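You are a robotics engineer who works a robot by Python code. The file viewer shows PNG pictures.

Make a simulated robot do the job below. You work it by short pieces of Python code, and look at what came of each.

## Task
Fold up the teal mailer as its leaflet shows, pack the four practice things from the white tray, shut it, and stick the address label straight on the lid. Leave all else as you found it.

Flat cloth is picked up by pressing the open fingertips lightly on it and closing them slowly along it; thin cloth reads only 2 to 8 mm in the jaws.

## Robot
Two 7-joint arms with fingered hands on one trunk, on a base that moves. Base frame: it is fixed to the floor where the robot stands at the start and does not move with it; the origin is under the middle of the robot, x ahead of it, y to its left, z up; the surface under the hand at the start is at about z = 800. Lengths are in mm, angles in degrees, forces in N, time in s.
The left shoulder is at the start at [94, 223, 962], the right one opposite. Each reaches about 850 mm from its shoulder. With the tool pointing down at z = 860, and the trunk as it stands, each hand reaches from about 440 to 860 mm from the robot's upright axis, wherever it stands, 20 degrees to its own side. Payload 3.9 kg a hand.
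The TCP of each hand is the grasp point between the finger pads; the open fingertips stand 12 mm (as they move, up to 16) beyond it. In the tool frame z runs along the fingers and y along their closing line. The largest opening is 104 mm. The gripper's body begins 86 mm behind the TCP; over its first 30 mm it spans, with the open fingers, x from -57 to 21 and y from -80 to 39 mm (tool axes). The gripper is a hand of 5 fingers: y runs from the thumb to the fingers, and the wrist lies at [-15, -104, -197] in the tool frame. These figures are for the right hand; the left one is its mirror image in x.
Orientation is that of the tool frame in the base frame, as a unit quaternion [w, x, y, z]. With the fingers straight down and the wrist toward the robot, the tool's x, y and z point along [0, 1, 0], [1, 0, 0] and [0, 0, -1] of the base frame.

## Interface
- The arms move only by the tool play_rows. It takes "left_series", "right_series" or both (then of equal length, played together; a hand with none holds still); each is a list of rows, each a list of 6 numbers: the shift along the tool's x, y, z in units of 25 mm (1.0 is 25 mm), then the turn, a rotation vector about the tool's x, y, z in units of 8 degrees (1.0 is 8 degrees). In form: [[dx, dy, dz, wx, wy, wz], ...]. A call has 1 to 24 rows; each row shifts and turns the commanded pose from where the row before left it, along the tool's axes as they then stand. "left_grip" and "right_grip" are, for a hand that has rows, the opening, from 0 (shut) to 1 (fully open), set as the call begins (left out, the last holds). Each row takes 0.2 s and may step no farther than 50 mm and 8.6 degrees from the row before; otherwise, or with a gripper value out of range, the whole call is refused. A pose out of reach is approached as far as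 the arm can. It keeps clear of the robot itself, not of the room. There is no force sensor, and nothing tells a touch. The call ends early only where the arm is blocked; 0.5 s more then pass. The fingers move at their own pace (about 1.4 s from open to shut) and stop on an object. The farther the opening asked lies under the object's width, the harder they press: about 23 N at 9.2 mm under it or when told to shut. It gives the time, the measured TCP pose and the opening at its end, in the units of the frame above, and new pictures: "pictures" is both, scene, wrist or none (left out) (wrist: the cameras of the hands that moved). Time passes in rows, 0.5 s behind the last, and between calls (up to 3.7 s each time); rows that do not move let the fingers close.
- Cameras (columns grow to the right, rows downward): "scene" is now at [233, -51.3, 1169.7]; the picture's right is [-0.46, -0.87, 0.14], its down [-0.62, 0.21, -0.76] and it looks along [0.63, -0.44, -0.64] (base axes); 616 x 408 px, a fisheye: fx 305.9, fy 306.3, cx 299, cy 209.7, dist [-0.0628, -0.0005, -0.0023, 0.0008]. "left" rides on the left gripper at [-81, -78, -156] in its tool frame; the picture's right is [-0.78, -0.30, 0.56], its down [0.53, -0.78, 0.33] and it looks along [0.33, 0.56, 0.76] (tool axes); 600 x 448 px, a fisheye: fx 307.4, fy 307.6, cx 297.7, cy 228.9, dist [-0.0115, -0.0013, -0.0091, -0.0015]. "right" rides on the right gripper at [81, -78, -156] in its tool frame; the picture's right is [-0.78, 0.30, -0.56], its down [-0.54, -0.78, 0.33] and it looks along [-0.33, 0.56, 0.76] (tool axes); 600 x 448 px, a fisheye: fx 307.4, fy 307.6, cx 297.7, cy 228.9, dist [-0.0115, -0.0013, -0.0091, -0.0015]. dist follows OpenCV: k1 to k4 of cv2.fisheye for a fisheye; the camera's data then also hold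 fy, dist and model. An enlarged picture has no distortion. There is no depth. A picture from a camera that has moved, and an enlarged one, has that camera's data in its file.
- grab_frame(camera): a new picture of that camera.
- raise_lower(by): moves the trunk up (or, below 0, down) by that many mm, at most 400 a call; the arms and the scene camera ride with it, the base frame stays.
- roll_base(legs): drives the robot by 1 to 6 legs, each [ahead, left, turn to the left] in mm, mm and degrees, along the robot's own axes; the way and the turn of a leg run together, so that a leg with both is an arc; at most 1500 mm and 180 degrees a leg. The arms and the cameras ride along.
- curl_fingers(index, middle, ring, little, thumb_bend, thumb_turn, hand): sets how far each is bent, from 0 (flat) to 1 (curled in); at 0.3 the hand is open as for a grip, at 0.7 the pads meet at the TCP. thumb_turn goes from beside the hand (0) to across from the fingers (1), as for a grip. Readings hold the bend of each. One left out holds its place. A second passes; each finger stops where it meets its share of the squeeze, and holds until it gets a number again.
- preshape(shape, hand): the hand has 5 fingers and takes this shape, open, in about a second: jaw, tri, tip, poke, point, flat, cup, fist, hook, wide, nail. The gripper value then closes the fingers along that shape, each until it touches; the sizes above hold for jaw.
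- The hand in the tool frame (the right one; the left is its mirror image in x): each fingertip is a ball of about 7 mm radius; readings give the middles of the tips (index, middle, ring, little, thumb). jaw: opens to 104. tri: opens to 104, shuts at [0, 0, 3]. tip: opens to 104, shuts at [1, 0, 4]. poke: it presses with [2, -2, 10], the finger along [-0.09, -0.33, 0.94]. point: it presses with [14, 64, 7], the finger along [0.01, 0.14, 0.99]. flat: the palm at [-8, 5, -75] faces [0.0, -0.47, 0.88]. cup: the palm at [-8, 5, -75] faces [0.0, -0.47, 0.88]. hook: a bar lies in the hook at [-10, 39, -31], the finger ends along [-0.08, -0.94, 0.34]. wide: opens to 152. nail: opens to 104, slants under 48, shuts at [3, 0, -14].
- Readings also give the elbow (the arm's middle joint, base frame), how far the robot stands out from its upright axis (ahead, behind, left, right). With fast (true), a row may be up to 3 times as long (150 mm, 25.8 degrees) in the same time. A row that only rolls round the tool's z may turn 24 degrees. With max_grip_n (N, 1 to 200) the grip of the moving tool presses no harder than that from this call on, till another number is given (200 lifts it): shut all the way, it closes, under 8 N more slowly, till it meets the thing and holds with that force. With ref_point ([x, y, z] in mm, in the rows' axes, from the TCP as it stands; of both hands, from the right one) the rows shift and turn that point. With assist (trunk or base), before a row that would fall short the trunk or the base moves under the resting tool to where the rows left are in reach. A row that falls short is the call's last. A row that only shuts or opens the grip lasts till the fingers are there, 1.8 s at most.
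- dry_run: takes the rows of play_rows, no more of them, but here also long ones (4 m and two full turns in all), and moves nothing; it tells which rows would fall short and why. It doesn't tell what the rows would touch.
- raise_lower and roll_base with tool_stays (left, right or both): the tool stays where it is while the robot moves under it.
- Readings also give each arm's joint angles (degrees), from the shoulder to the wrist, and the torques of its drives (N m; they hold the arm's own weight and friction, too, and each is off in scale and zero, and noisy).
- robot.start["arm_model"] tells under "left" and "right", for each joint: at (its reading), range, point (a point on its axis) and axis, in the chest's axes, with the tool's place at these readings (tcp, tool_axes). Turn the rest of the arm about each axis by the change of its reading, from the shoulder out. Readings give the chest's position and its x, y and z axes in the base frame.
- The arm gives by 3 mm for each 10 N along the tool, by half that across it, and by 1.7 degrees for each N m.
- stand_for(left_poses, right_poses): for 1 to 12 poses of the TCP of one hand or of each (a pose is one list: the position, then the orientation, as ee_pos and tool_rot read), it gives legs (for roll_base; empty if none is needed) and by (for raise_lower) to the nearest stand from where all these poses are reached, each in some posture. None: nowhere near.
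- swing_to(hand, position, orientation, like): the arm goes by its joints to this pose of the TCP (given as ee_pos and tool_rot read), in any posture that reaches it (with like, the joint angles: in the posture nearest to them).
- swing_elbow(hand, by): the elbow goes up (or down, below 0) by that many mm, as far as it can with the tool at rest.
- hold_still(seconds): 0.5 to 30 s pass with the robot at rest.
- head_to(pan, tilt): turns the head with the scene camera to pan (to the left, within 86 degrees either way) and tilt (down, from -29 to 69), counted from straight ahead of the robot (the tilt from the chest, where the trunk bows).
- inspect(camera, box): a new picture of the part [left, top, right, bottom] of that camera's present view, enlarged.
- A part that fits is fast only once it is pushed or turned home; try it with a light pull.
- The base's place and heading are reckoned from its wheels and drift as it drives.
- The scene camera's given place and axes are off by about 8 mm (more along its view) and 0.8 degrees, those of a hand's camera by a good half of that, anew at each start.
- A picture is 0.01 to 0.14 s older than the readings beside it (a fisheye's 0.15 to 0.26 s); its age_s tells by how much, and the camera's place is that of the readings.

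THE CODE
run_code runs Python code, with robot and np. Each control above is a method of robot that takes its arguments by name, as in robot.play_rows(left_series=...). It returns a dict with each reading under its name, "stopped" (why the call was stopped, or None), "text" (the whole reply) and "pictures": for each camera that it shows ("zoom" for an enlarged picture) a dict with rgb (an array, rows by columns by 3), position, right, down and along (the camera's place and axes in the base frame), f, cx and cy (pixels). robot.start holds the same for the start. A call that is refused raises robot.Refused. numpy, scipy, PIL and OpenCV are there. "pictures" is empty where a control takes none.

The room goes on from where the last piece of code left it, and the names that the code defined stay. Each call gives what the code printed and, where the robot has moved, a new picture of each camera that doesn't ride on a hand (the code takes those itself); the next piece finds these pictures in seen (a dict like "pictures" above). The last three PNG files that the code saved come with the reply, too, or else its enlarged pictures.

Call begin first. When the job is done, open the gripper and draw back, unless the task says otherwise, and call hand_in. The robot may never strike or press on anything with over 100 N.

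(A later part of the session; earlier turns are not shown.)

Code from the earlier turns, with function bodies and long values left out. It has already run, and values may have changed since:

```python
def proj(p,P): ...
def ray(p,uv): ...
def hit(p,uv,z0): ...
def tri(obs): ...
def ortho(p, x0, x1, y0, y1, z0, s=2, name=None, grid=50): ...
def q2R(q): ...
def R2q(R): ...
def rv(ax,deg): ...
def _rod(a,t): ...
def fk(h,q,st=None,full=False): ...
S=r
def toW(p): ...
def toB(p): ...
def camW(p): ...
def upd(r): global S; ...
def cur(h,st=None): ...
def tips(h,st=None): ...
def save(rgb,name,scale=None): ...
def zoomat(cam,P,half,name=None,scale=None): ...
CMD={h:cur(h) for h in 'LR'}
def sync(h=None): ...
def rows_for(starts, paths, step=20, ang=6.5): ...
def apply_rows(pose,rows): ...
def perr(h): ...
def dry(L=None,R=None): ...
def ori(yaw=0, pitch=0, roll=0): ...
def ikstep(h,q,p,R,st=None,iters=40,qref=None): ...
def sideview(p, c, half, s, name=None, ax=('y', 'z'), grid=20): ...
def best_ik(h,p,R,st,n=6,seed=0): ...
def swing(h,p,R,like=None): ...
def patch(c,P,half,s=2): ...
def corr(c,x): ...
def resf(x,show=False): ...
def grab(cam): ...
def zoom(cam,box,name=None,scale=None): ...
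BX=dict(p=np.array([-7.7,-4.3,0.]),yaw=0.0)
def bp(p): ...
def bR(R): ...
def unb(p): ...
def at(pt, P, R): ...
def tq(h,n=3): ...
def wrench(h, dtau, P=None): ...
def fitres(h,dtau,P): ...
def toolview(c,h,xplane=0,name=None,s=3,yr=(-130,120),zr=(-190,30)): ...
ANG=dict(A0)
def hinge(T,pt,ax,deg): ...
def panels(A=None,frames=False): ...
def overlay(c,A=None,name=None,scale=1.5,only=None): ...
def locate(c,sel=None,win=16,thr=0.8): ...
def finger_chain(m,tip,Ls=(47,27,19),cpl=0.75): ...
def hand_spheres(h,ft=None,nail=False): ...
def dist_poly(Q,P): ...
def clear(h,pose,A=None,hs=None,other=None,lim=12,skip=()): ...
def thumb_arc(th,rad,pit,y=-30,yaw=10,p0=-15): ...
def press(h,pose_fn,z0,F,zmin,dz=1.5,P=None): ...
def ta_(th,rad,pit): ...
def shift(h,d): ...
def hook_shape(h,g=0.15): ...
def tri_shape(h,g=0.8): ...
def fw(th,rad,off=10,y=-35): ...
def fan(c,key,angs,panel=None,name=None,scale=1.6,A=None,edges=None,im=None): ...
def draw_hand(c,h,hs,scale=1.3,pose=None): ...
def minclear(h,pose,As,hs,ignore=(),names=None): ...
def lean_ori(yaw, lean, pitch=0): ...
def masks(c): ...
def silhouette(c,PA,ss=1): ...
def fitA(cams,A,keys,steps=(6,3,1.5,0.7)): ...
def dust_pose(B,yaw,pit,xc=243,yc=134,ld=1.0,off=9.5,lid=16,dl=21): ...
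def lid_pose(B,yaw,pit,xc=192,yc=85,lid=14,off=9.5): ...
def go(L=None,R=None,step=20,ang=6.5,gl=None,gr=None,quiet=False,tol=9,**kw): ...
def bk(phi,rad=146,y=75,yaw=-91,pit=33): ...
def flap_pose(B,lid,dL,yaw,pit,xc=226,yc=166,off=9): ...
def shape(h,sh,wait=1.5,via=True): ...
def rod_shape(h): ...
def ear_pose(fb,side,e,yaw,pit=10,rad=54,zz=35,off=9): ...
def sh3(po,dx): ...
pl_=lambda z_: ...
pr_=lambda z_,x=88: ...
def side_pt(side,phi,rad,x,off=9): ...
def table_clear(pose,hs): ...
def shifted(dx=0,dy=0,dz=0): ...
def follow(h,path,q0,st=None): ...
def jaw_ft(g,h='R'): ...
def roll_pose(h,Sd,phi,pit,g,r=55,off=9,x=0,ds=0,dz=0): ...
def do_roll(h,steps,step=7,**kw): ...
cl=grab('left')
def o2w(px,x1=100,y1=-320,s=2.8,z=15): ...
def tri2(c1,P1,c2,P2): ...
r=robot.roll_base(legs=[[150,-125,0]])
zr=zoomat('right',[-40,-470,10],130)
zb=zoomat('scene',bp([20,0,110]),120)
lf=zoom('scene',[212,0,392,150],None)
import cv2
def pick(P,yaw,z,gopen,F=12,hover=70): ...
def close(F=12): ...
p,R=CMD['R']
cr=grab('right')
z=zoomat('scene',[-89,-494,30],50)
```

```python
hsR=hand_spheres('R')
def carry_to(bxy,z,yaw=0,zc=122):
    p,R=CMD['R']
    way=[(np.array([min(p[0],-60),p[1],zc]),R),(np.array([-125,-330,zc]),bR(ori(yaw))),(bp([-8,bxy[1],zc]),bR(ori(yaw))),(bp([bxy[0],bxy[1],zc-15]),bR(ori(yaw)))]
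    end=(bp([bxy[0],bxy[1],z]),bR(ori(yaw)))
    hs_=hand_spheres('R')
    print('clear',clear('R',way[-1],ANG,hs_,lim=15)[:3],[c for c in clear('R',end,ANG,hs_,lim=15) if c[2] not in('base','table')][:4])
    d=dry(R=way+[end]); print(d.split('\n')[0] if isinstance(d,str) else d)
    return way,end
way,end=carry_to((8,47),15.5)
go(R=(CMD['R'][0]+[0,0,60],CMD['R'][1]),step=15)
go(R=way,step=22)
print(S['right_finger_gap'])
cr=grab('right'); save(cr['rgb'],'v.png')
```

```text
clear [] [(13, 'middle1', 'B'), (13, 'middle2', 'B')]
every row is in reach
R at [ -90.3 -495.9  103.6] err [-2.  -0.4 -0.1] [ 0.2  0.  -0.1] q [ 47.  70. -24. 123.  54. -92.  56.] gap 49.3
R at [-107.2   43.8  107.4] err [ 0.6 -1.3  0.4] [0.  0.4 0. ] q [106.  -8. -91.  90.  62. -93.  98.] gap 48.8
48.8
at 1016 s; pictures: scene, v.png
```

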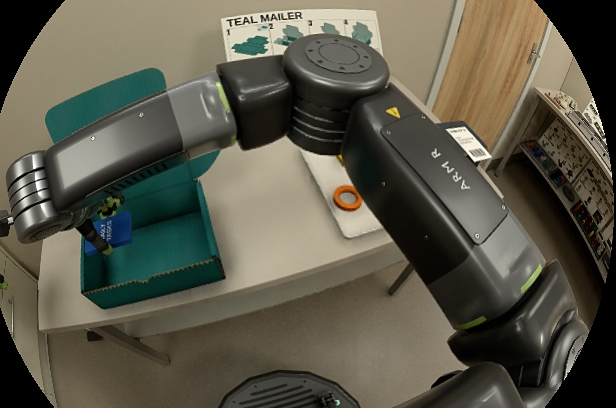

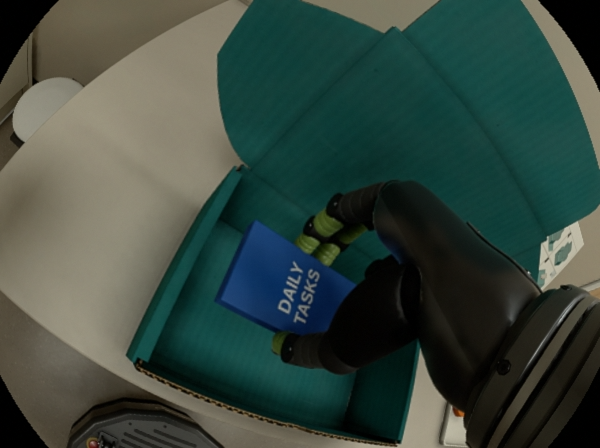

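```python
def setdown(end,gopen):
    p,R=end
    go(R=(p+[0,0,14],R),step=14)
    go(R=end,step=4)
    print('err',perr('R')[0])
    go(R=end,gr=gopen); upd(robot.hold_still(seconds=0.7))
    print('gap',S['right_finger_gap'])
    go(R=(p+[0,0,25],R),step=6)
    go(R=(np.array([p[0]-8,p[1],122]),R),step=18)
setdown(end,0.66)
cr=grab('right'); save(cr['rgb'],'v.png')
```

```text
R at [-109.6   45.    28.9] err [-1.8 -0.1 -0.6] [0.  0.3 0. ] q [ 94.  -9. -93.  90.  49. -93.  98.] gap 48.8
R at [-107.8   44.6   15.4] err [ 0.  -0.5 -0.1] [0.1 0.2 0. ] q [ 92.  -9. -94.  90.  47. -93.  98.] gap 48.8
err [ 0.  -0.5 -0.1]
R at [-108.    44.5   15.6] err [-0.1 -0.7  0.1] [0.1 0.2 0. ] q [ 92.  -9. -94.  90.  47. -93.  98.] gap 70.6
gap 70.6
R at [-109.2   45.9   40.2] err [-1.4  0.8 -0.3] [0.1 0.2 0. ] q [ 94.  -9. -91.  91.  49. -95.  97.] gap 70.6
R at [-118.3   44.7  122.5] err [-2.5 -0.4  0.5] [0.1 0.2 0. ] q [106.  -9. -87.  92.  61. -97.  97.] gap 70.7
at 1024 s; pictures: scene, v.png
```

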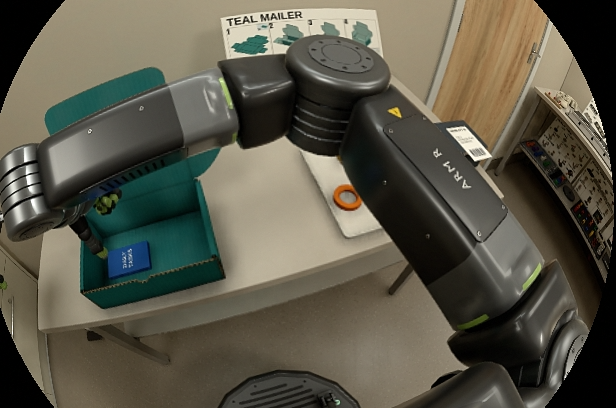

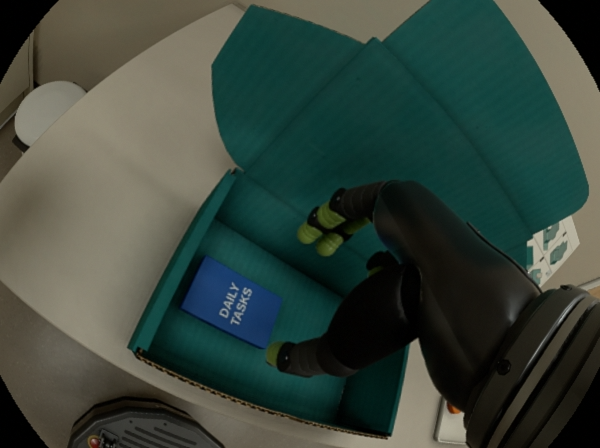

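```python
go(R=(np.array([-125.,-330,122]),ori(0)),step=25,gr=0.58)
pick((13.0,-461),2.5,16.2,0.58)
cr=grab('right'); z=zoomat('scene',[13,-461,10],50)
save(np.hstack([cr['rgb'],z['rgb'][80:528]]),'v.png')
```

```text
R at [-127.4 -331.5  122.9] err [-2.4 -1.5  0.9] [-0.2 -0.1 -0. ] q [107.  63. -88. 136.  64. -84.  74.] gap 60.6
every row is in reach
R at [  11.5 -461.7   85.5] err [-1.5 -0.7 -0.7] [-0.1  0.3  0.1] q [100.  66. -90. 101.  70. -61.  38.] gap 60.6
R at [  13.7 -460.3   36. ] err [-0.8 -0.1 -0.2] [-0.1  0.3  0.1] q [ 95.  66. -92. 101.  64. -55.  41.] gap 60.6
R at [  14.1 -459.4   15.5] err [-0.4  0.8 -0.7] [-0.1  0.2  0.1] q [ 92.  66. -92. 100.  62. -53.  42.] gap 60.6
tips [[50.9, -448.3, 11.2], [51.1, -466.4, 10.8], [-24.2, -461.0, 13.0]]
at 1033 s; pictures: scene, v.png
```

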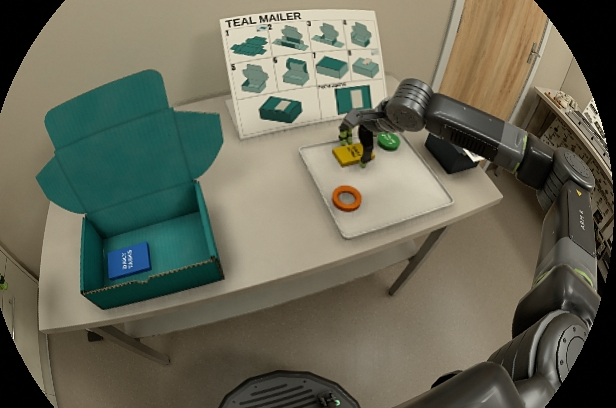

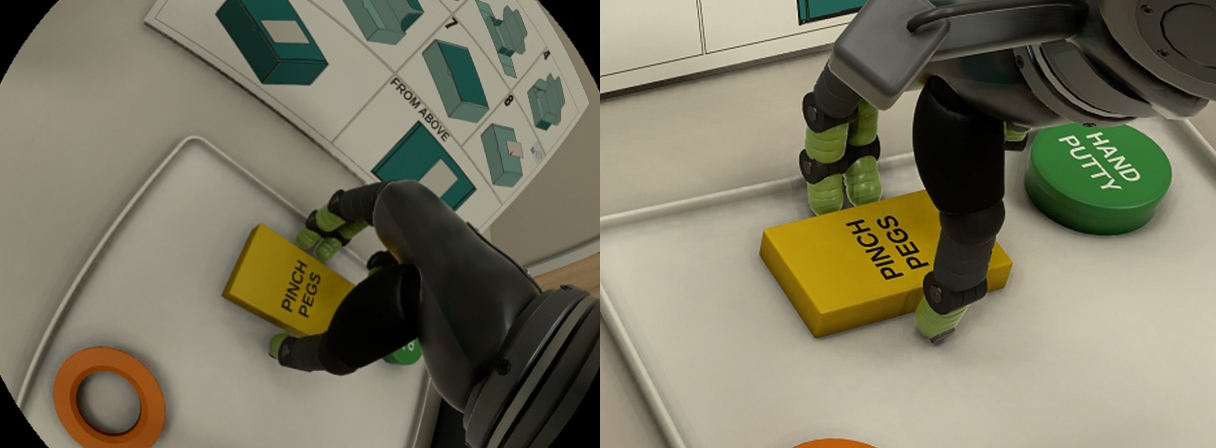

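```python
close(12)
p,R=CMD['R']; go(R=(p+[0,0,30],R),step=8)
print(S['right_finger_gap'])
cr=grab('right'); z=zoomat('scene',[13,-461,30],50)
save(np.hstack([cr['rgb'],z['rgb'][80:528]]),'v.png')
way,end=carry_to((8,-45),15.5)
```

```text
R at [  13.3 -459.5   15.1] err [-1.2  0.7 -1.1] [-0.2  0.1  0.1] q [ 92.  66. -92. 100.  62. -53.  42.] gap 42.9
gap 42.9 [[40.6, -449.4, 10.4], [40.6, -467.4, 11.6], [-18.5, -461.2, 11.9]] [-1.7  0.4 -1.1]
R at [  12.8 -460.4   45.5] err [-1.8 -0.1 -0.7] [-0.1  0.3 -0.1] q [ 96.  66. -92. 101.  66. -56.  40.] gap 43.1
43.1
clear [] []
every row is in reach
at 1037 s; pictures: scene, v.png
```

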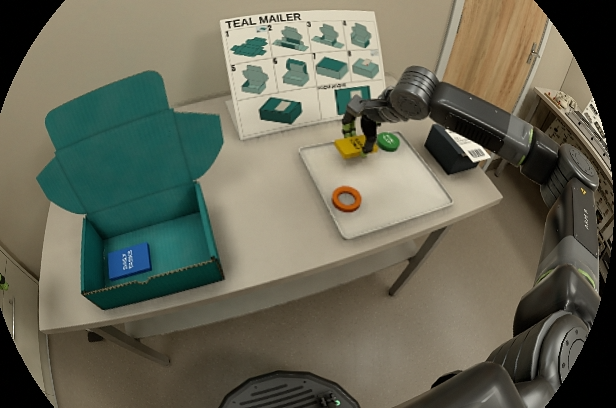

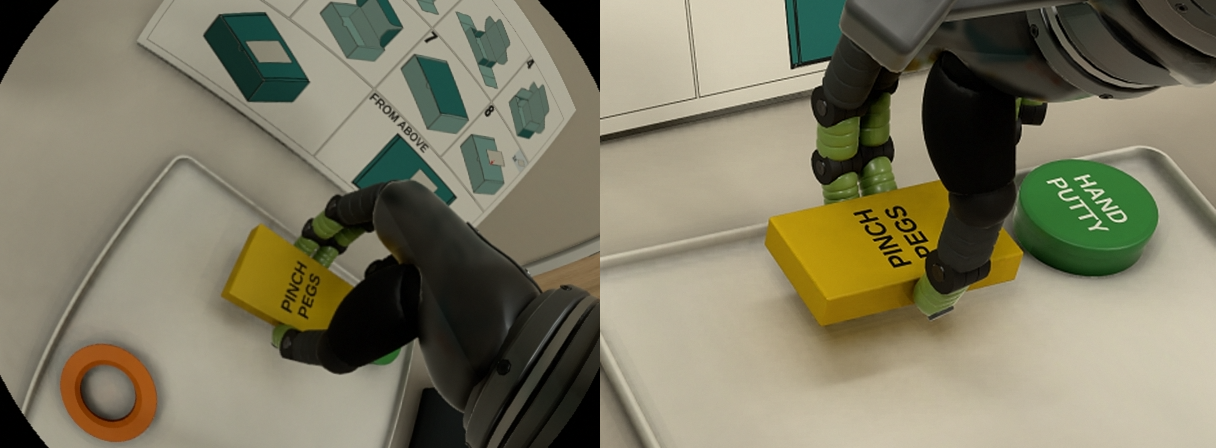

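```python
way,end=carry_to((8,-44),15.5)
go(R=(CMD['R'][0]+[-10,0,50],CMD['R'][1]),step=15)
go(R=way,step=22)
print(S['right_finger_gap'])
setdown(end,0.6)
cr=grab('right'); save(cr['rgb'],'v.png')
```

```text
clear [] []
every row is in reach
R at [   2.5 -459.9   95.2] err [-2.   0.3 -1. ] [-0.1  0.3  0.1] q [100.  68. -89. 103.  70. -63.  38.] gap 43.5
R at [-108.   -46.1  104.7] err [-1.8 -0.2 -2.3] [-0.3  0.1 -0.1] q [106.   7. -91. 107.  61. -94.  99.] gap 42.1
42.1
R at [-108.2  -46.6   28.5] err [-1.9 -0.7 -1. ] [-0.3  0.2 -0.1] q [ 99.   6. -98. 107.  52. -90. 103.] gap 42.1
R at [-107.2  -45.9   15.1] err [-1.  -0.  -0.4] [-0.3  0.1 -0.1] q [ 97.   6. -99. 107.  50. -89. 103.] gap 42.1
err [-1.  -0.  -0.4]
R at [-107.5  -46.    14.7] err [-1.3 -0.2 -0.8] [-0.3  0.1 -0.1] q [ 97.   6. -99. 107.  50. -89. 103.] gap 63.3
gap 62.9
R at [-109.1  -46.4   39.3] err [-2.9 -0.5 -1.2] [-0.3  0.1 -0.1] q [100.   7. -97. 108.  53. -90. 103.] gap 62.3
R at [-115.8  -45.6  122.9] err [-1.6  0.2  0.9] [-0.3  0.1 -0.1] q [107.   7. -89. 108.  63. -96.  99.] gap 62.3
at 1053 s; pictures: scene, v.png
```

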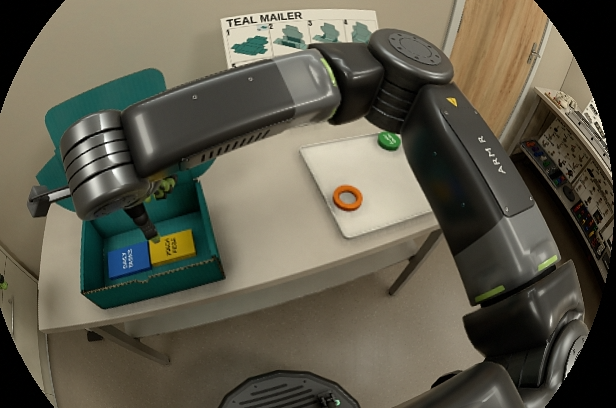

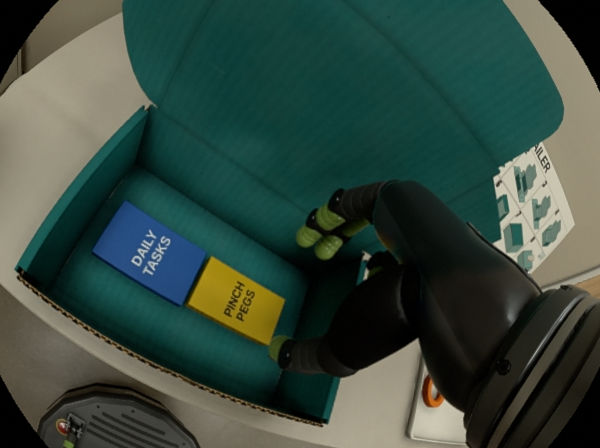

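```python
go(R=(np.array([-125.,-330,122]),ori(20)),step=25,gr=0.68)
pick((31.5,-567.5),68,17.5,0.68)
cr=grab('right'); z=zoomat('scene',[31,-567,10],50)
save(np.hstack([cr['rgb'],z['rgb'][80:528]]),'v.png')
```

```text
R at [-126.3 -330.9  121.4] err [-1.3 -0.9 -0.6] [ 0.1 -0.2 -0.2] q [104.  69. -85. 133.  72. -70.  49.] gap 69.4
every row is in reach
R at [  31.6 -569.1   86.5] err [ 0.1 -1.6 -1. ] [-0.  -0.1 -0. ] q [ 96.  53. -81.  42. 120. -86. -78.] gap 69.4
R at [  31.5 -565.7   38.6] err [0.1 0.2 1.1] [ 0.   0.1 -0.2] q [ 90.  53. -82.  43. 122. -81. -82.] gap 69.4
R at [  30.3 -567.1   16.8] err [-1.  -1.2 -0.7] [-0.1  0.1 -0.2] q [ 88.  53. -81.  42. 122. -80. -83.] gap 69.4
tips [[37.8, -524.2, 12.5], [53.6, -531.0, 12.8], [14.6, -606.7, 14.1]]
at 1062 s; pictures: scene, v.png
```

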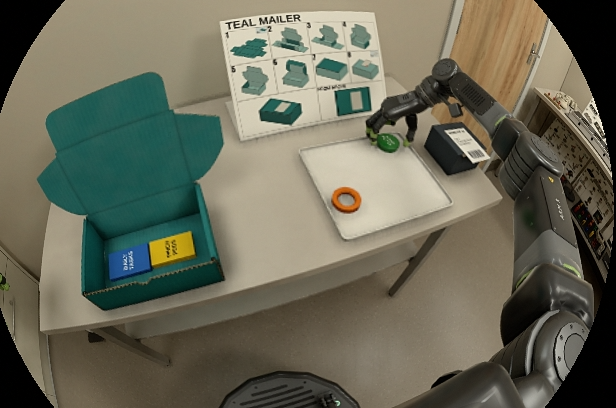

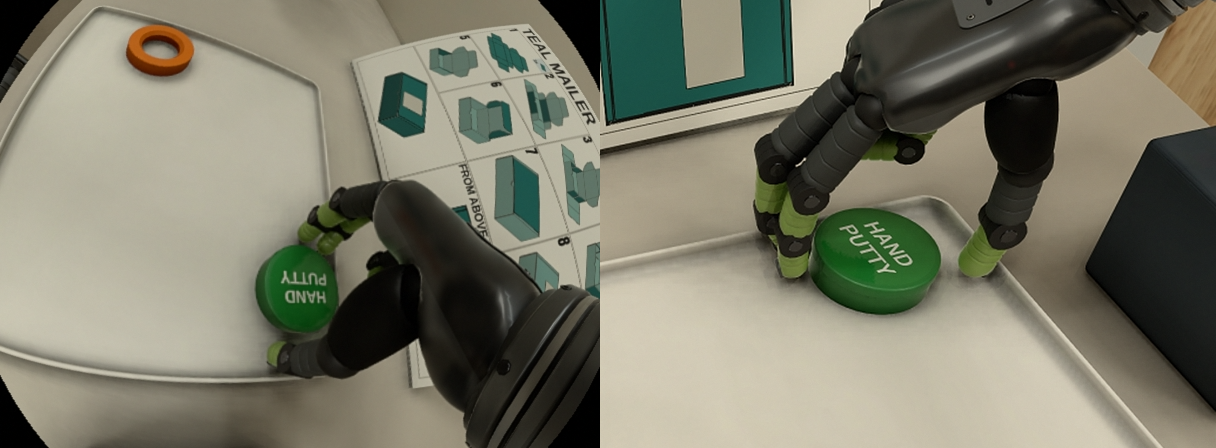

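```python
close(12)
p,R=CMD['R']; go(R=(p+[0,0,30],R),step=8)
upd(robot.hold_still(seconds=0.5))
print(S['right_finger_gap'])
cr=grab('right'); z=zoomat('scene',[31,-567,30],50)
save(np.hstack([cr['rgb'],z['rgb'][80:528]]),'v.png')
way,end=carry_to((8,44),28.5)
```

```text
R at [  30.6 -566.9   17.1] err [-0.8 -1.  -0.4] [-0.1  0.1 -0.2] q [ 88.  53. -81.  42. 122. -80. -83.] gap 50.8
gap 49.9 [[34.0, -533.9, 13.0], [51.4, -541.1, 12.6], [17.8, -598.1, 14.2]] [-0.7 -1.  -0.3]
R at [  29.3 -566.6   46.6] err [-2.  -0.6 -0.9] [ 0.   0.  -0.3] q [ 91.  53. -80.  43. 121. -82. -80.] gap 49.9
49.9
clear [] []
every row is in reach
at 1066 s; pictures: scene, v.png
```

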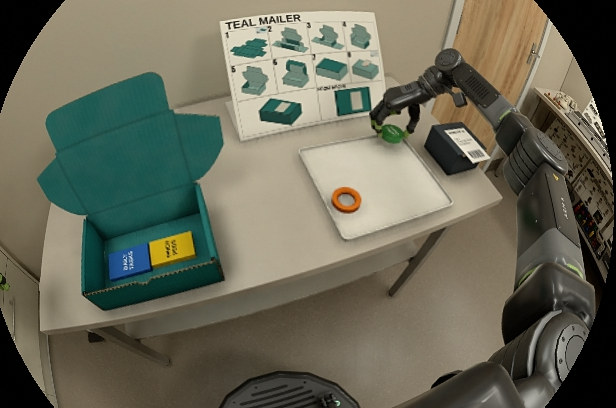

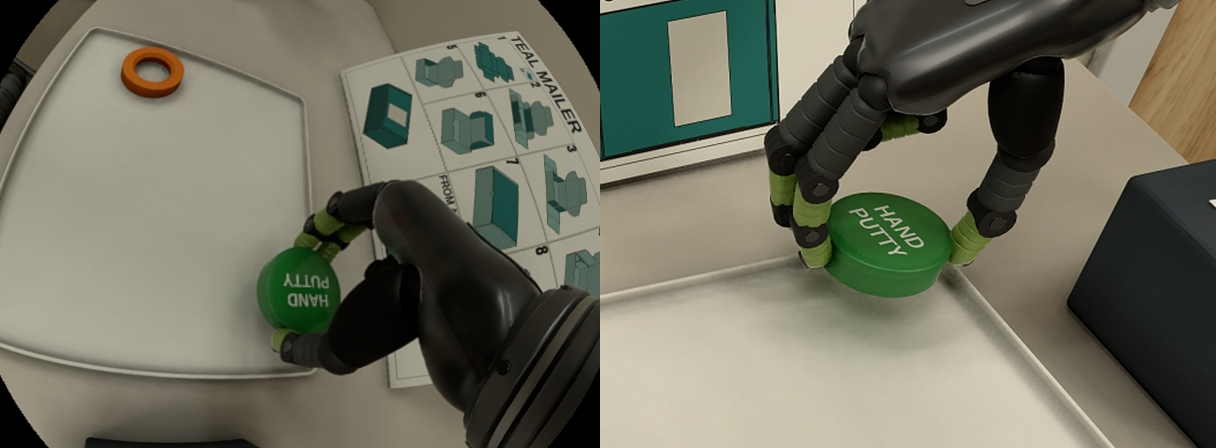

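```python
way,end=carry_to((8,46),28.5)
go(R=(CMD['R'][0]+[-10,0,50],CMD['R'][1]),step=15)
go(R=way,step=22)
print(S['right_finger_gap'])
setdown(end,0.68)
cr=grab('right'); save(cr['rgb'],'v.png')
```

```text
clear [] []
every row is in reach
R at [  19.5 -566.3   98.3] err [-1.9 -0.4  0.8] [ 0.   0.  -0.3] q [ 95.  56. -79.  48. 119. -86. -75.] gap 49.9
R at [-107.8   44.4  106.5] err [-0.   0.3 -0.5] [-0.2  0.1 -0.1] q [105.  -8. -90.  90.  60. -94.  97.] gap 48.9
48.9
R at [-108.2   43.9   41.5] err [-0.4 -0.3 -1. ] [-0.   0.2 -0.1] q [ 97.  -9. -94.  91.  52. -92.  99.] gap 48.8
R at [-108.1   42.3   28.3] err [-0.3 -1.9 -0.2] [-0.   0.2 -0.1] q [ 93.  -8. -92.  90.  48. -94.  98.] gap 48.8
err [-0.3 -1.9 -0.2]
R at [-108.3   42.6   28. ] err [-0.5 -1.5 -0.5] [-0.   0.2 -0.1] q [ 93.  -9. -92.  90.  48. -94.  98.] gap 73.5
gap 73.5
R at [-108.8   43.9   53.2] err [-1.  -0.2 -0.3] [-0.2  0.1 -0.1] q [ 94.  -8. -90.  91.  50. -96.  97.] gap 73.5
R at [-117.2   44.3  121.3] err [-1.4  0.1 -0.7] [-0.   0.2 -0.1] q [106.  -9. -88.  92.  61. -96.  98.] gap 73.5
at 1083 s; pictures: scene, v.png
```

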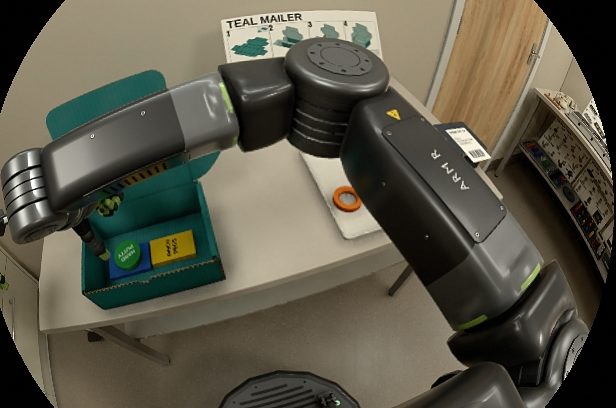

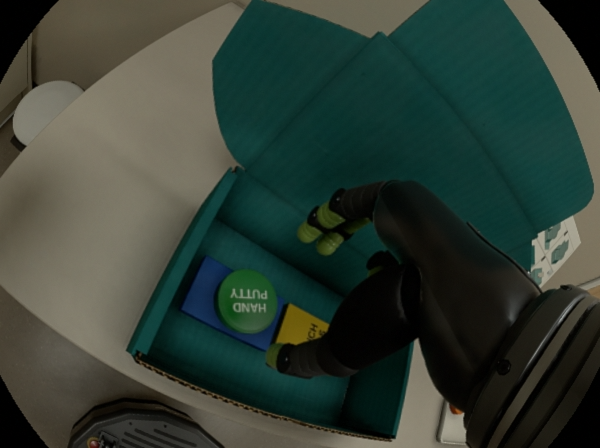

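```python
go(R=(np.array([-125.,-300,122]),ori(0)),step=25,gr=0.70)
pick((-98.2,-389.5),0,16.0,0.70)
close(10)
p,R=CMD['R']; go(R=(p+[0,0,30],R),step=8)
upd(robot.hold_still(seconds=0.5))
print(S['right_finger_gap'])
cr=grab('right'); z=zoomat('scene',[-98,-389,30],50)
save(np.hstack([cr['rgb'],z['rgb'][80:528]]),'v.png')
```

```text
R at [-124.8 -299.8  122.3] err [0.2 0.2 0.3] [-0.3  0.1  0.1] q [106.  57. -86. 135.  64. -87.  79.] gap 75.1
every row is in reach
R at [ -99.3 -391.    85. ] err [-1.1 -1.5 -1. ] [-0.2 -0.   0.2] q [ 99.  72. -88. 130.  60. -73.  62.] gap 75.1
R at [ -97.5 -389.7   36.5] err [-0.4 -1.6  0.5] [-0.3  0.1  0.2] q [ 92.  72. -91. 129.  51. -68.  66.] gap 75.1
R at [ -97.7 -388.7   16.6] err [-0.6 -0.7  0.6] [-0.2 -0.   0.2] q [ 93.  71. -95. 129.  48. -66.  68.] gap 75.0
tips [[-55.1, -378.8, 12.1], [-54.7, -398.2, 11.9], [-142.2, -388.6, 14.2]]
R at [ -97.6 -388.8   16.9] err [-0.4 -0.8  0.9] [-0.1 -0.1  0.2] q [ 93.  71. -95. 129.  48. -66.  68.] gap 55.3
gap 50.1 [[-66.6, -379.5, 12.0], [-65.6, -397.9, 12.3], [-134.2, -389.2, 13.9]] [-0.5 -0.8  0.6]
R at [ -98.5 -388.5   46. ] err [-1.4 -0.5  0. ] [-0.2 -0.   0.1] q [ 96.  72. -92. 130.  53. -69.  66.] gap 49.9
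49.9
at 1095 s; pictures: scene, v.png
```

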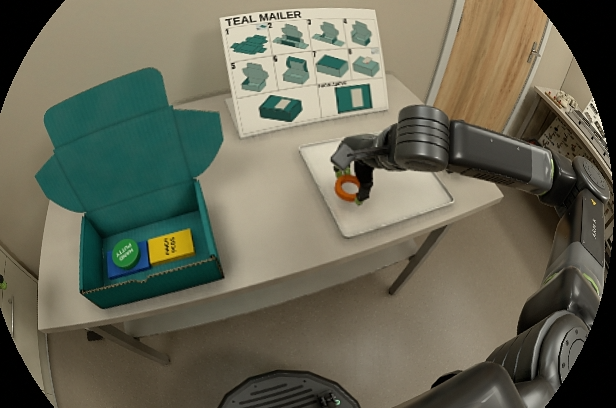

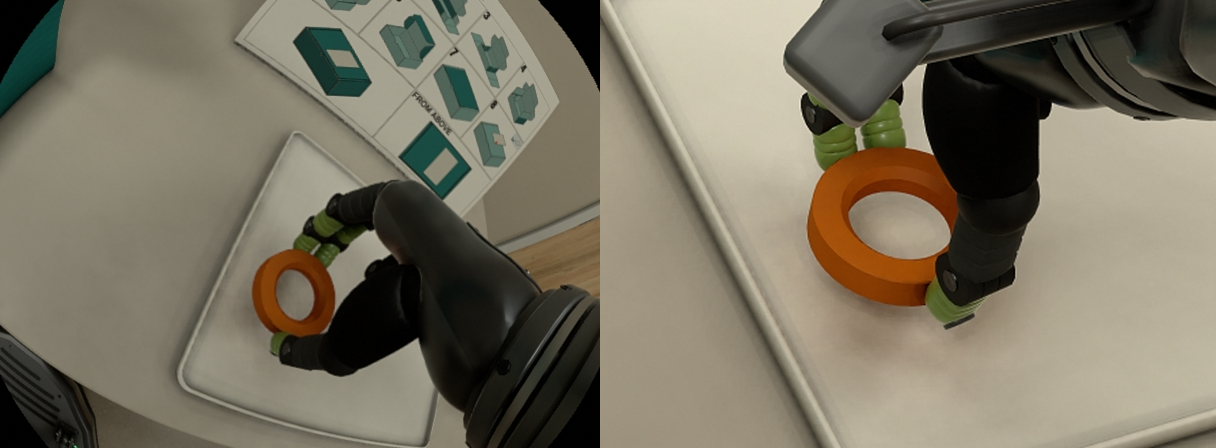

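```python
way,end=carry_to((8,-44),30.0)
go(R=(CMD['R'][0]+[-10,0,50],CMD['R'][1]),step=15)
go(R=way,step=22)
print(S['right_finger_gap'])
setdown(end,0.68)
go(R=(np.array([-170.,-260,150]),ori(10)),step=25,max_grip_n=200)
cr=grab('right'); zb=zoomat('scene',bp([0,0,20]),80)
save(np.hstack([cr['rgb'],zb['rgb'][80:528]]),'v.png')
```

```text
clear [] []
every row is in reach
R at [-106.9 -389.6   94.7] err [ 0.2 -1.6 -1.3] [-0.1  0.1  0.2] q [101.  73. -87. 132.  62. -75.  62.] gap 49.9
R at [-106.2  -46.8  105. ] err [ 0.1 -0.9 -2. ] [-0.2 -0.1  0. ] q [104.   7. -90. 107.  59. -95.  98.] gap 49.9
49.9
R at [-106.1  -46.5   43.5] err [ 0.1 -0.7 -0.5] [-0.2 -0.1  0. ] q [ 99.   7. -96. 107.  52. -92. 101.] gap 49.9
R at [-105.5  -46.9   28.6] err [ 0.8 -1.1 -1.4] [-0.2 -0.1  0. ] q [ 97.   7. -97. 107.  51. -91. 102.] gap 49.9
err [ 0.8 -1.1 -1.4]
R at [-106.1  -46.7   28.3] err [ 0.2 -0.9 -1.7] [-0.2 -0.1  0. ] q [ 97.   7. -97. 107.  51. -91. 102.] gap 72.5
gap 72.5
R at [-106.9  -46.6   55. ] err [-0.6 -0.8  0. ] [-0.2 -0.1  0. ] q [ 99.   7. -94. 108.  53. -93. 101.] gap 72.5
R at [-114.3  -46.9  120.4] err [-0.  -1.1 -1.6] [-0.2 -0.1  0. ] q [105.   7. -88. 108.  61. -97.  98.] gap 72.5
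R at [-172.1 -260.6  149.6] err [-2.1 -0.6 -0.4] [-0.1 -0.1  0.3] q [107.  53. -80. 141.  71. -89.  78.] gap 72.5
at 1111 s; pictures: scene, v.png
```

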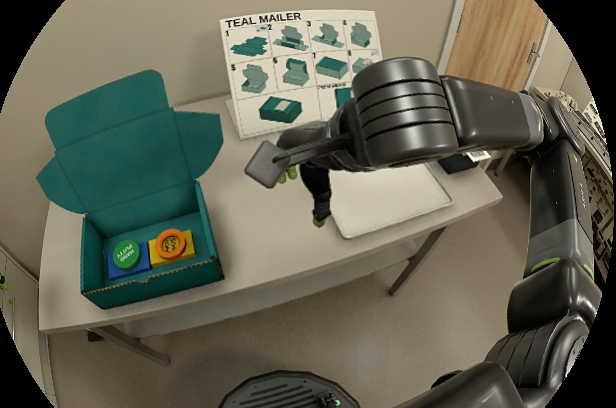

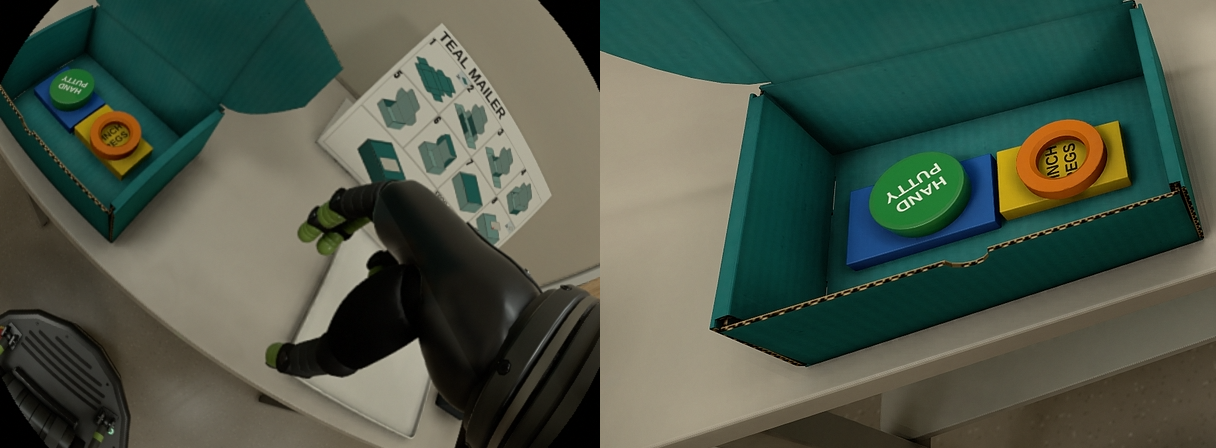

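```python
Yh=np.array([0,1.,0])
def lidf(B,al):
    # hinge, along-lid and outward normal (box frame); al = lid tilt from vertical toward the robot
    H=np.array([77+78.5*np.cos(np.radians(B)),0,1.5+78.5*np.sin(np.radians(B))])
    a=np.radians(al); return H,np.array([-np.sin(a),0,np.cos(a)]),np.array([np.cos(a),0,np.sin(a)])
print(lidf(83,-7)[0],panels(ANG)['lid'][0],panels(ANG)['lid'][1])
def Rfrom(y,z):
    y=y/np.linalg.norm(y); z=z-y*(z@y); z/=np.linalg.norm(z); return np.column_stack([np.cross(y,z),y,z])
def LA(B,al,**k):
    A=dict(ANG); A.update(B=B,lid=al+90-B); A.update(k); return A
def tuck_pinch(B,al,th,pitch,r=45,y=-20,back=0):
    H,u,n=lidf(B,al); ph=np.radians(al+th)
    f=np.array([-np.sin(ph),0,np.cos(ph)])
    P=H+150.5*u+(r+back)*f+y*Yh
    return at([0,0,3],P,ori(0,pitch))
def dust_pinch(h,B,al,th,hd,w=42,s=100,back=0):
    sy=1 if h=='L' else -1
    H,u,n=lidf(B,al)
    fd=lambda t:(sy*np.cos(np.radians(t))*Yh-np.sin(np.radians(t))*n)
    md=lambda t:(np.cos(np.radians(t))*n+sy*np.sin(np.radians(t))*Yh)
    P=H+s*u+sy*110*Yh+(w+back)*fd(th)
    return at([0,0,3],P,Rfrom(md(hd),-fd(hd)))
def c_pose(h,B,al,hd=-30,g=0.5,s=118,yin=114,dn=0):
    # thumb on the dust flap, fingers behind the lid
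    sy=1 if h=='L' else -1
    H,u,n=lidf(B,al)
    fd=lambda t:(sy*np.cos(np.radians(t))*Yh-np.sin(np.radians(t))*n)
    md=lambda t:(np.cos(np.radians(t))*n+sy*np.sin(np.radians(t))*Yh)
    R=Rfrom(md(hd),-fd(hd)); ft=np.array(jaw_ft(g,h))
    fi=(ft[0]+ft[1])/2; d=R@(ft[4]-fi)          # thumb relative to the fingers
    w=-(8.7+dn+d@n)
    Pth=H+s*u-w*n+sy*yin*Yh
    return at(ft[4],Pth,R),w,abs((Pth-d)[1])
for hd,g in ((-30,0.45),(-35,0.5),(-25,0.45),(-40,0.5)): print(hd,g,c_pose('L',83,-7,hd,g)[1:])
paths={'tuck':('R',[tuck_pinch(83,-7,th,p) for th,p in ((12,35),(30,50),(55,75),(80,95),(104,112))]),
 'dust':('L',[dust_pinch('L',83,-7,th,hd) for th,hd in ((0,15),(20,35),(45,55),(80,70))]),
 'C':('L',[c_pose('L',B,al,-30,0.45)[0] for B,al in ((83,-7),(88,10),(90,30),(90,60))]),
 'stop':('L',[(bp([97,50,35]),bR(ori(-70,10)))]),
 'tuckC':('R',[(bp([-55,0,140]),bR(ori(0,60))),(bp([-60,0,90]),bR(ori(0,30)))])}
ch=toW(S['chest position'])
for cx,dz in ((-600,0),(-560,0),(-520,0),(-540,60),(-540,-60)):
    st=shifted(cx-ch[0],-2-ch[1],dz); print('=== chest',cx,dz)
    for k,(h,ps) in paths.items():
        for q0 in ([60,40,-30,70,110,-90,-60],[40,50,-40,90,0,20,40]):
            q=np.array(q0,float); out=[]
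            for p in ps:
                q,e1,e2,el=ikstep(h,q,p[0],p[1],st=st,iters=80); out.append((np.round(q).astype(int).tolist(),round(float(e1))))
            print(k,out[0],out[-1] if len(out)>1 else '',max(o[1] for o in out))
```

```text
[86.6  0.  79.4] [  86.7 -110.    80.4] [ 105.  -110.   229.8]
-30 0.45 (np.float64(44.07036995387831), np.float64(81.80096189432334))
-35 0.5 (np.float64(45.32282231283588), np.float64(74.34165069804641))
-25 0.45 (np.float64(46.67589384625393), np.float64(86.52272974386979))
-40 0.5 (np.float64(41.66079627444172), np.float64(69.7841634863234))
=== chest -600 0
tuck ([97, 21, -68, 107, 23, -93, 69], 0) ([51, 19, -69, 94, -105, -74, 110], 0) 0
tuck ([94, 20, -65, 107, 21, -94, 67], 0) ([51, 19, -69, 94, -105, -74, 110], 0) 0
dust ([46, 52, -36, 107, 66, -21, 91], 0) ([27, -2, -29, 126, -46, -76, 119], 0) 0
dust ([49, 54, -41, 107, 65, -18, 95], 0) ([27, -2, -29, 126, -46, -76, 119], 0) 0
C ([58, 20, -14, 66, 110, -80, 30], 0) ([34, 21, -4, 93, 114, -78, -33], 0) 0
C ([104, 39, -119, 66, 26, 61, 163], 0) ([73, 56, -82, 93, 3, 51, 100], 0) 0
stop ([70, 26, -53, 78, 83, -65, -32], 0)  0
stop ([106, 30, -115, 78, -43, 32, 132], 0)  0
tuckC ([17, 3, -55, 133, -62, -66, 44], 0) ([24, -7, -47, 133, -38, -94, 27], 0) 0
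tuckC ([18, 4, -55, 133, -62, -67, 44], 0) ([24, -7, -47, 133, -38, -94, 27], 0) 0
=== chest -560 0
tuck ([104, 24, -76, 115, 30, -96, 79], 0) ([47, 20, -69, 102, -107, -73, 105], 0) 0
tuck ([99, 22, -70, 115, 26, -99, 74], 0) ([47, 20, -69, 102, -107, -73, 105], 0) 0
dust ([34, 51, -24, 115, 62, -26, 93], 0) ([22, -3, -32, 133, -50, -78, 117], 0) 0
dust ([35, 53, -26, 115, 61, -24, 95], 0) ([22, -3, -32, 133, -50, -78, 117], 0) 0
C ([51, 23, -12, 79, 111, -77, 35], 0) ([27, 22, -2, 103, 115, -77, -30], 0) 0
C ([106, 45, -120, 79, 26, 55, 160], 0) ([70, 61, -81, 103, 3, 47, 98], 0) 0
stop ([67, 31, -54, 90, 81, -64, -25], 0)  0
stop ([115, 31, -126, 90, -35, 23, 130], 0)  0
tuckC ([10, 2, -58, 137, -69, -65, 42], 0) ([16, -10, -51, 138, -46, -93, 23], 0) 0
tuckC ([11, 2, -59, 137, -69, -66, 42], 0) ([16, -10, -51, 138, -46, -93, 23], 0) 0
=== chest -520 0
tuck ([115, 25, -85, 122, 38, -97, 91], 0) ([149, -23, -147, 128, 35, -115, 172], 53) 53
tuck ([106, 24, -76, 122, 32, -103, 83], 0) ([42, 21, -70, 109, -109, -73, 100], 0) 0
dust ([99, 73, -109, 124, 138, 17, 39], 0) ([17, -2, -37, 140, 126, 81, -64], 0) 2
dust ([24, 50, -15, 124, 59, -29, 95], 0) ([16, -3, -36, 140, -54, -79, 115], 0) 2
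C ([44, 26, -11, 90, 111, -74, 40], 0) ([20, 24, 0, 111, 115, -75, -28], 0) 0
C ([108, 51, -120, 90, 25, 50, 158], 0) ([67, 67, -79, 111, 4, 44, 96], 0) 0
stop ([65, 35, -54, 100, 79, -63, -18], 0)  0
stop ([123, 30, -137, 100, -20, 14, 120], 0)  0
tuckC ([1, 1, -63, 141, -77, -62, 41], 0) ([7, -12, -57, 143, -55, -91, 20], 0) 0
tuckC ([2, 2, -64, 141, -77, -64, 41], 0) ([7, -12, -57, 143, -55, -91, 20], 0) 0
=== chest -540 60
tuck ([75, 16, -57, 121, 4, -105, 59], 0) ([42, 20, -73, 97, -113, -80, 110], 0) 0
tuck ([65, 8, -47, 121, -6, -105, 45], 0) ([42, 20, -73, 97, -113, -80, 110], 0) 0
dust ([73, 68, -89, 115, 121, 15, 47], 0) ([12, 4, -36, 132, 125, 72, -51], 0) 0
dust ([25, 52, -26, 115, 60, -17, 89], 0) ([9, -1, -33, 132, -56, -67, 125], 0) 0
C ([43, 23, -11, 80, 111, -77, 29], 0) ([19, 22, -2, 101, 115, -78, -40], 0) 0
C ([97, 47, -116, 80, 24, 54, 154], 0) ([59, 60, -77, 101, 1, 49, 91], 0) 0
stop ([58, 31, -53, 92, 76, -60, -27], 0)  0
stop ([111, 29, -132, 92, -25, 14, 118], 0)  0
tuckC ([-2, 6, -57, 132, -81, -56, 56], 0) ([5, -3, -54, 136, -50, -82, 32], 0) 0
tuckC ([-1, 7, -58, 132, -81, -57, 56], 0) ([5, -2, -54, 136, -50, -82, 32], 0) 0
=== chest -540 -60
tuck ([123, 25, -84, 113, 45, -92, 85], 0) ([47, 20, -65, 112, -101, -66, 95], 0) 0
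tuck ([121, 24, -82, 113, 44, -93, 84], 0) ([47, 20, -65, 112, -101, -66, 95], 0) 0
dust ([39, 54, -20, 122, 60, -34, 102], 0) ([31, -7, -33, 138, -49, -90, 106], 0) 0
dust ([38, 53, -20, 122, 60, -34, 102], 0) ([31, -7, -33, 138, -49, -90, 106], 0) 0
C ([54, 25, -12, 87, 111, -75, 45], 0) ([30, 24, 0, 111, 114, -74, -19], 0) 0
C ([117, 48, -124, 87, 28, 52, 164], 0) ([79, 67, -83, 111, 6, 43, 104], 0) 0
stop ([74, 34, -55, 96, 85, -66, -17], 0)  0
stop ([124, 33, -128, 96, -36, 25, 137], 0)  0
tuckC ([18, -5, -63, 143, -66, -76, 28], 0) ([22, -20, -53, 142, -51, -104, 11], 0) 0
tuckC ([18, -5, -63, 143, -66, -76, 28], 0) ([22, -20, -53, 142, -51, -104, 11], 0) 0
at 1111 s; pictures: none, as the robot has not moved
```

```python
go(R=(np.array([-170.,-380,170]),ori(10,10)),step=25)
shape('R','jaw')
ch=toW(S['chest position'])
r=robot.roll_base(legs=[[float(-610-ch[0]),float(-2-ch[1]),0]]); upd(r); sync(['L','R'])
print(r['stopped'],S['robot x, y, heading'],np.round(toW(S['chest position'])),cur('L')[0],cur('R')[0])
upd(robot.head_to(pan=0,tilt=42))
z=zoomat('scene',bp([20,0,120]),135); cr=grab('right'); cl=grab('left')
fitA([z,cr,cl],ANG,['x','y','yaw'],steps=(2,1,0.5))
overlay(z,ANG,'o1.png',1.5); overlay(cr,ANG,'o2.png',1.5)
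print(S['left_joint angles'],S['right_joint angles'])
```

```text
TROUBLE  ['right hand out of reach, approached as far as the arm can: row 2 (row 2: joint 4 at its end (1 is at the shoulder); short by 8.0 mm and 1.0 degrees)'] [('R', (array([  1.1,  78.7, -14.7]), array([-1.1,  6.6,  0.3])))]
Traceback (most recent call last):
  File "code162", line 1, in <module>
    go(R=(np.array([-170.,-380,170]),ori(10,10)),step=25)
    ~~^^^^^^^^^^^^^^^^^^^^^^^^^^^^^^^^^^^^^^^^^^^^^^^^^^^
  File "code66", line 20, in go
    print('TROUBLE',head,tail,[(h,perr(h)) for h in rows]); sync(list(rows)); raise RuntimeError('move ended early')
                                                                              ^^^^^^^^^^^^^^^^^^^^^^^^^^^^^^^^^^^^^^
RuntimeError: move ended early
at 1112 s; pictures: scene
```

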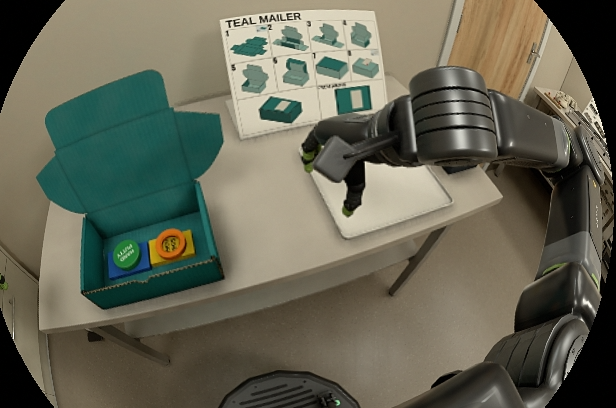

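```python
tgt=(np.array([-130.,-400,170]),ori(20,0))
print(dry(R=tgt))
go(R=tgt,step=25)
shape('R','jaw')
ch=toW(S['chest position'])
r=robot.roll_base(legs=[[float(-610-ch[0]),float(-2-ch[1]),0]]); upd(r); sync(['L','R'])
print(r['stopped'],S['robot x, y, heading'],np.round(toW(S['chest position'])),cur('L')[0],cur('R')[0])
upd(robot.head_to(pan=0,tilt=42))
z=zoomat('scene',bp([20,0,120]),135); cr=grab('right'); cl=grab('left')
fitA([z,cr,cl],ANG,['x','y','yaw'],steps=(2,1,0.5))
overlay(z,ANG,'o1.png',1.5); overlay(cr,ANG,'o2.png',1.5)
print(S['left_joint angles'],S['right_joint angles'])
```

```text
every row is in reach
right fingertips at the last pose, as now bent (base frame): [[547.0, -277.0, 967.0], [546.0, -295.0, 967.0], [497.0, -310.0, 1026.0], [496.0, -321.0, 1032.0], [461.0, -284.0, 968.0]]
R at [-132.1 -398.   169.5] err [-2.1  2.  -0.5] [-0.3 -0.  -0.1] q [103.  79. -74. 128.  85. -74.  32.] gap 72.5
jaw [[6.4, 59.0, 2.5], [-9.9, 59.1, 3.9], [-26.6, 60.0, 0.6], [-43.3, 56.5, -18.1], [0.2, -59.4, 1.0]]
None [191.6, 265.1, -20.9] [-614.   -0.  275.] [-297.9  399.5  151.1] [-199.9 -276.1  171. ]
{} [-116.5   -2.2] 1.0 cost 17435
[60.1, 128.6, -55.5, 137.7, 102.8, -28.5, 6.9] [103.2, 78.9, -74.2, 128.0, 84.7, -73.9, 31.7]
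at 1122 s; pictures: scene, o1.png, o2.png
```

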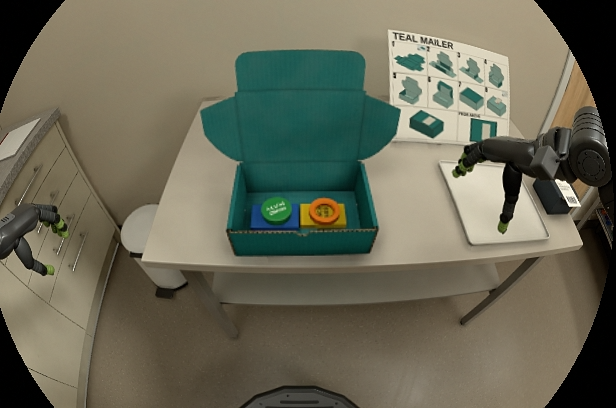

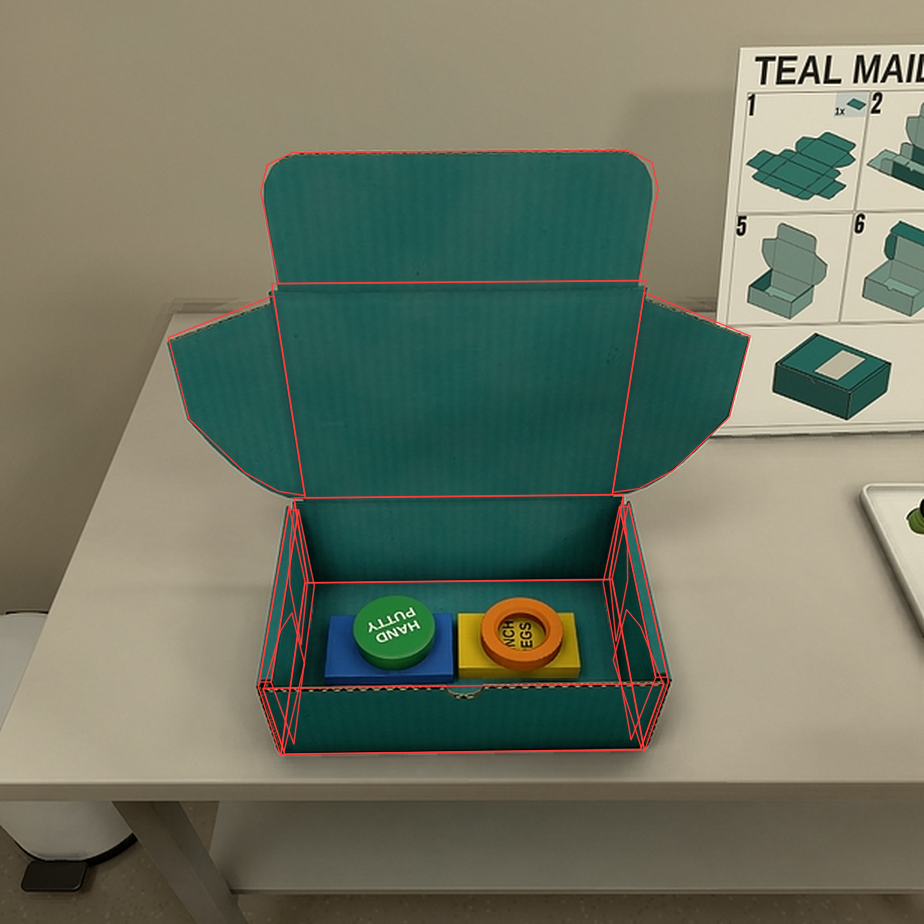

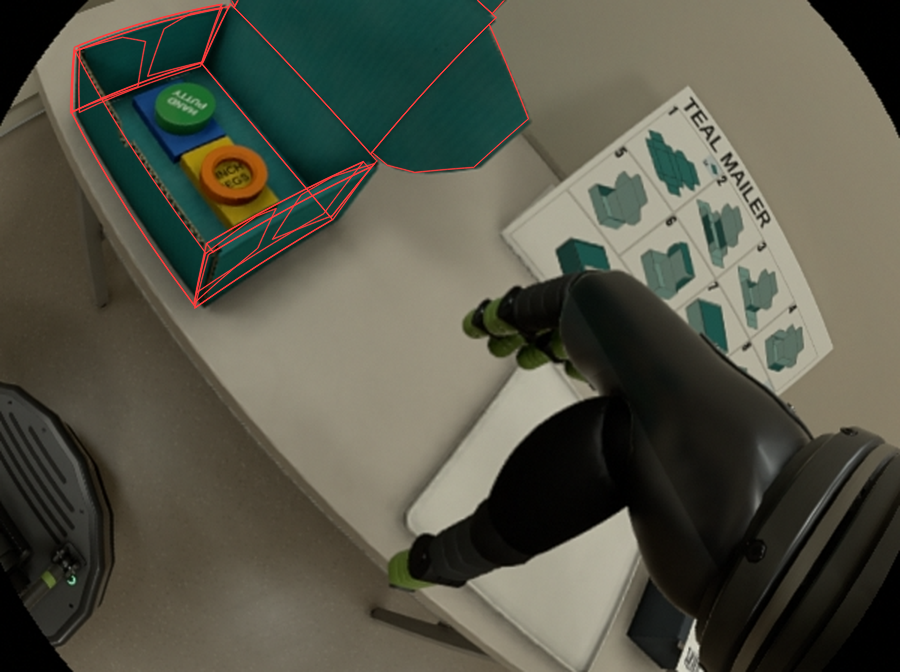

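```python
Lview=dust_pinch('L',83,-7,0,15,back=150)
print(dry(L=Lview))
tk=[(12,32),(22,44),(35,58),(50,72),(65,85),(80,97),(93,106),(104,113)]
tposes=[tuck_pinch(83,-7,th,p) for th,p in tk]
tpre=tuck_pinch(83,-7,12,32,back=62)
tpre0=(tpre[0]+np.array([-70,-60,0]),tpre[1])
print(np.round(tpre[0]),np.round(tposes[0][0]))
print(dry(R=[tpre0,tpre]+tposes))
hs_=hand_spheres('R',ft=jaw_ft(0.5,'R'))
print(clear('R',tpre,ANG,hs_),clear('R',tposes[0],ANG,hs_))
hs_=hand_spheres('R',ft=jaw_ft(0.03,'R'))
for (th,p),ps in zip(tk,tposes): print(th,clear('R',ps,LA(83,-7,tuck=th),hs_,lim=8)[:6])
```

```text
every row is in reach
left fingertips at the last pose, as now bent (base frame): [[893.0, 324.0, 980.0], [891.0, 325.0, 963.0], [890.0, 329.0, 948.0], [892.0, 342.0, 933.0], [826.0, 331.0, 982.0]]
[-22. -21. 338.] [-17. -21. 276.]
every row is in reach
right fingertips at the last pose, as now bent (base frame): [[693.0, 54.0, 1077.0], [687.0, 38.0, 1078.0], [678.0, 24.0, 1077.0], [657.0, 15.0, 1067.0], [732.0, 33.0, 968.0]]
[] []
12 [(-6, 'little3', 'tuck'), (-2, 'ring3', 'tuck'), (-1, 'index3', 'tuck'), (-1, 'middle3', 'tuck'), (-1, 'thumb3', 'tuck'), (1, 'little2', 'tuck')]
22 [(-7, 'little3', 'tuck'), (-3, 'ring3', 'tuck'), (-1, 'index3', 'tuck'), (-1, 'middle3', 'tuck'), (-1, 'thumb3', 'tuck'), (0, 'little2', 'tuck')]
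35 [(-7, 'little3', 'tuck'), (-3, 'ring3', 'tuck'), (-1, 'index3', 'tuck'), (-1, 'middle3', 'tuck'), (0, 'little2', 'tuck'), (0, 'thumb3', 'tuck')]
50 [(-7, 'little3', 'tuck'), (-3, 'ring3', 'tuck'), (-1, 'index3', 'tuck'), (-1, 'middle3', 'tuck'), (0, 'little2', 'tuck'), (0, 'thumb3', 'tuck')]
65 [(-7, 'little3', 'tuck'), (-3, 'ring3', 'tuck'), (-2, 'index3', 'tuck'), (-2, 'middle3', 'tuck'), (0, 'thumb3', 'tuck'), (1, 'little2', 'tuck')]
80 [(-6, 'little3', 'tuck'), (-3, 'ring3', 'tuck'), (-1, 'index3', 'tuck'), (-1, 'middle3', 'tuck'), (0, 'thumb3', 'tuck'), (2, 'little2', 'tuck')]
93 [(-28, 'wrist', 'F'), (-14, 'flange', 'F'), (-5, 'cam', 'F'), (-5, 'little3', 'tuck'), (-2, 'ring3', 'tuck'), (-1, 'index3', 'tuck')]
104 [(-48, 'wrist', 'F'), (-27, 'flange', 'F'), (-13, 'cam', 'F'), (-5, 'wrist', 'base'), (-4, 'camarm', 'F'), (-3, 'little3', 'tuck')]
at 1124 s; pictures: scene
```

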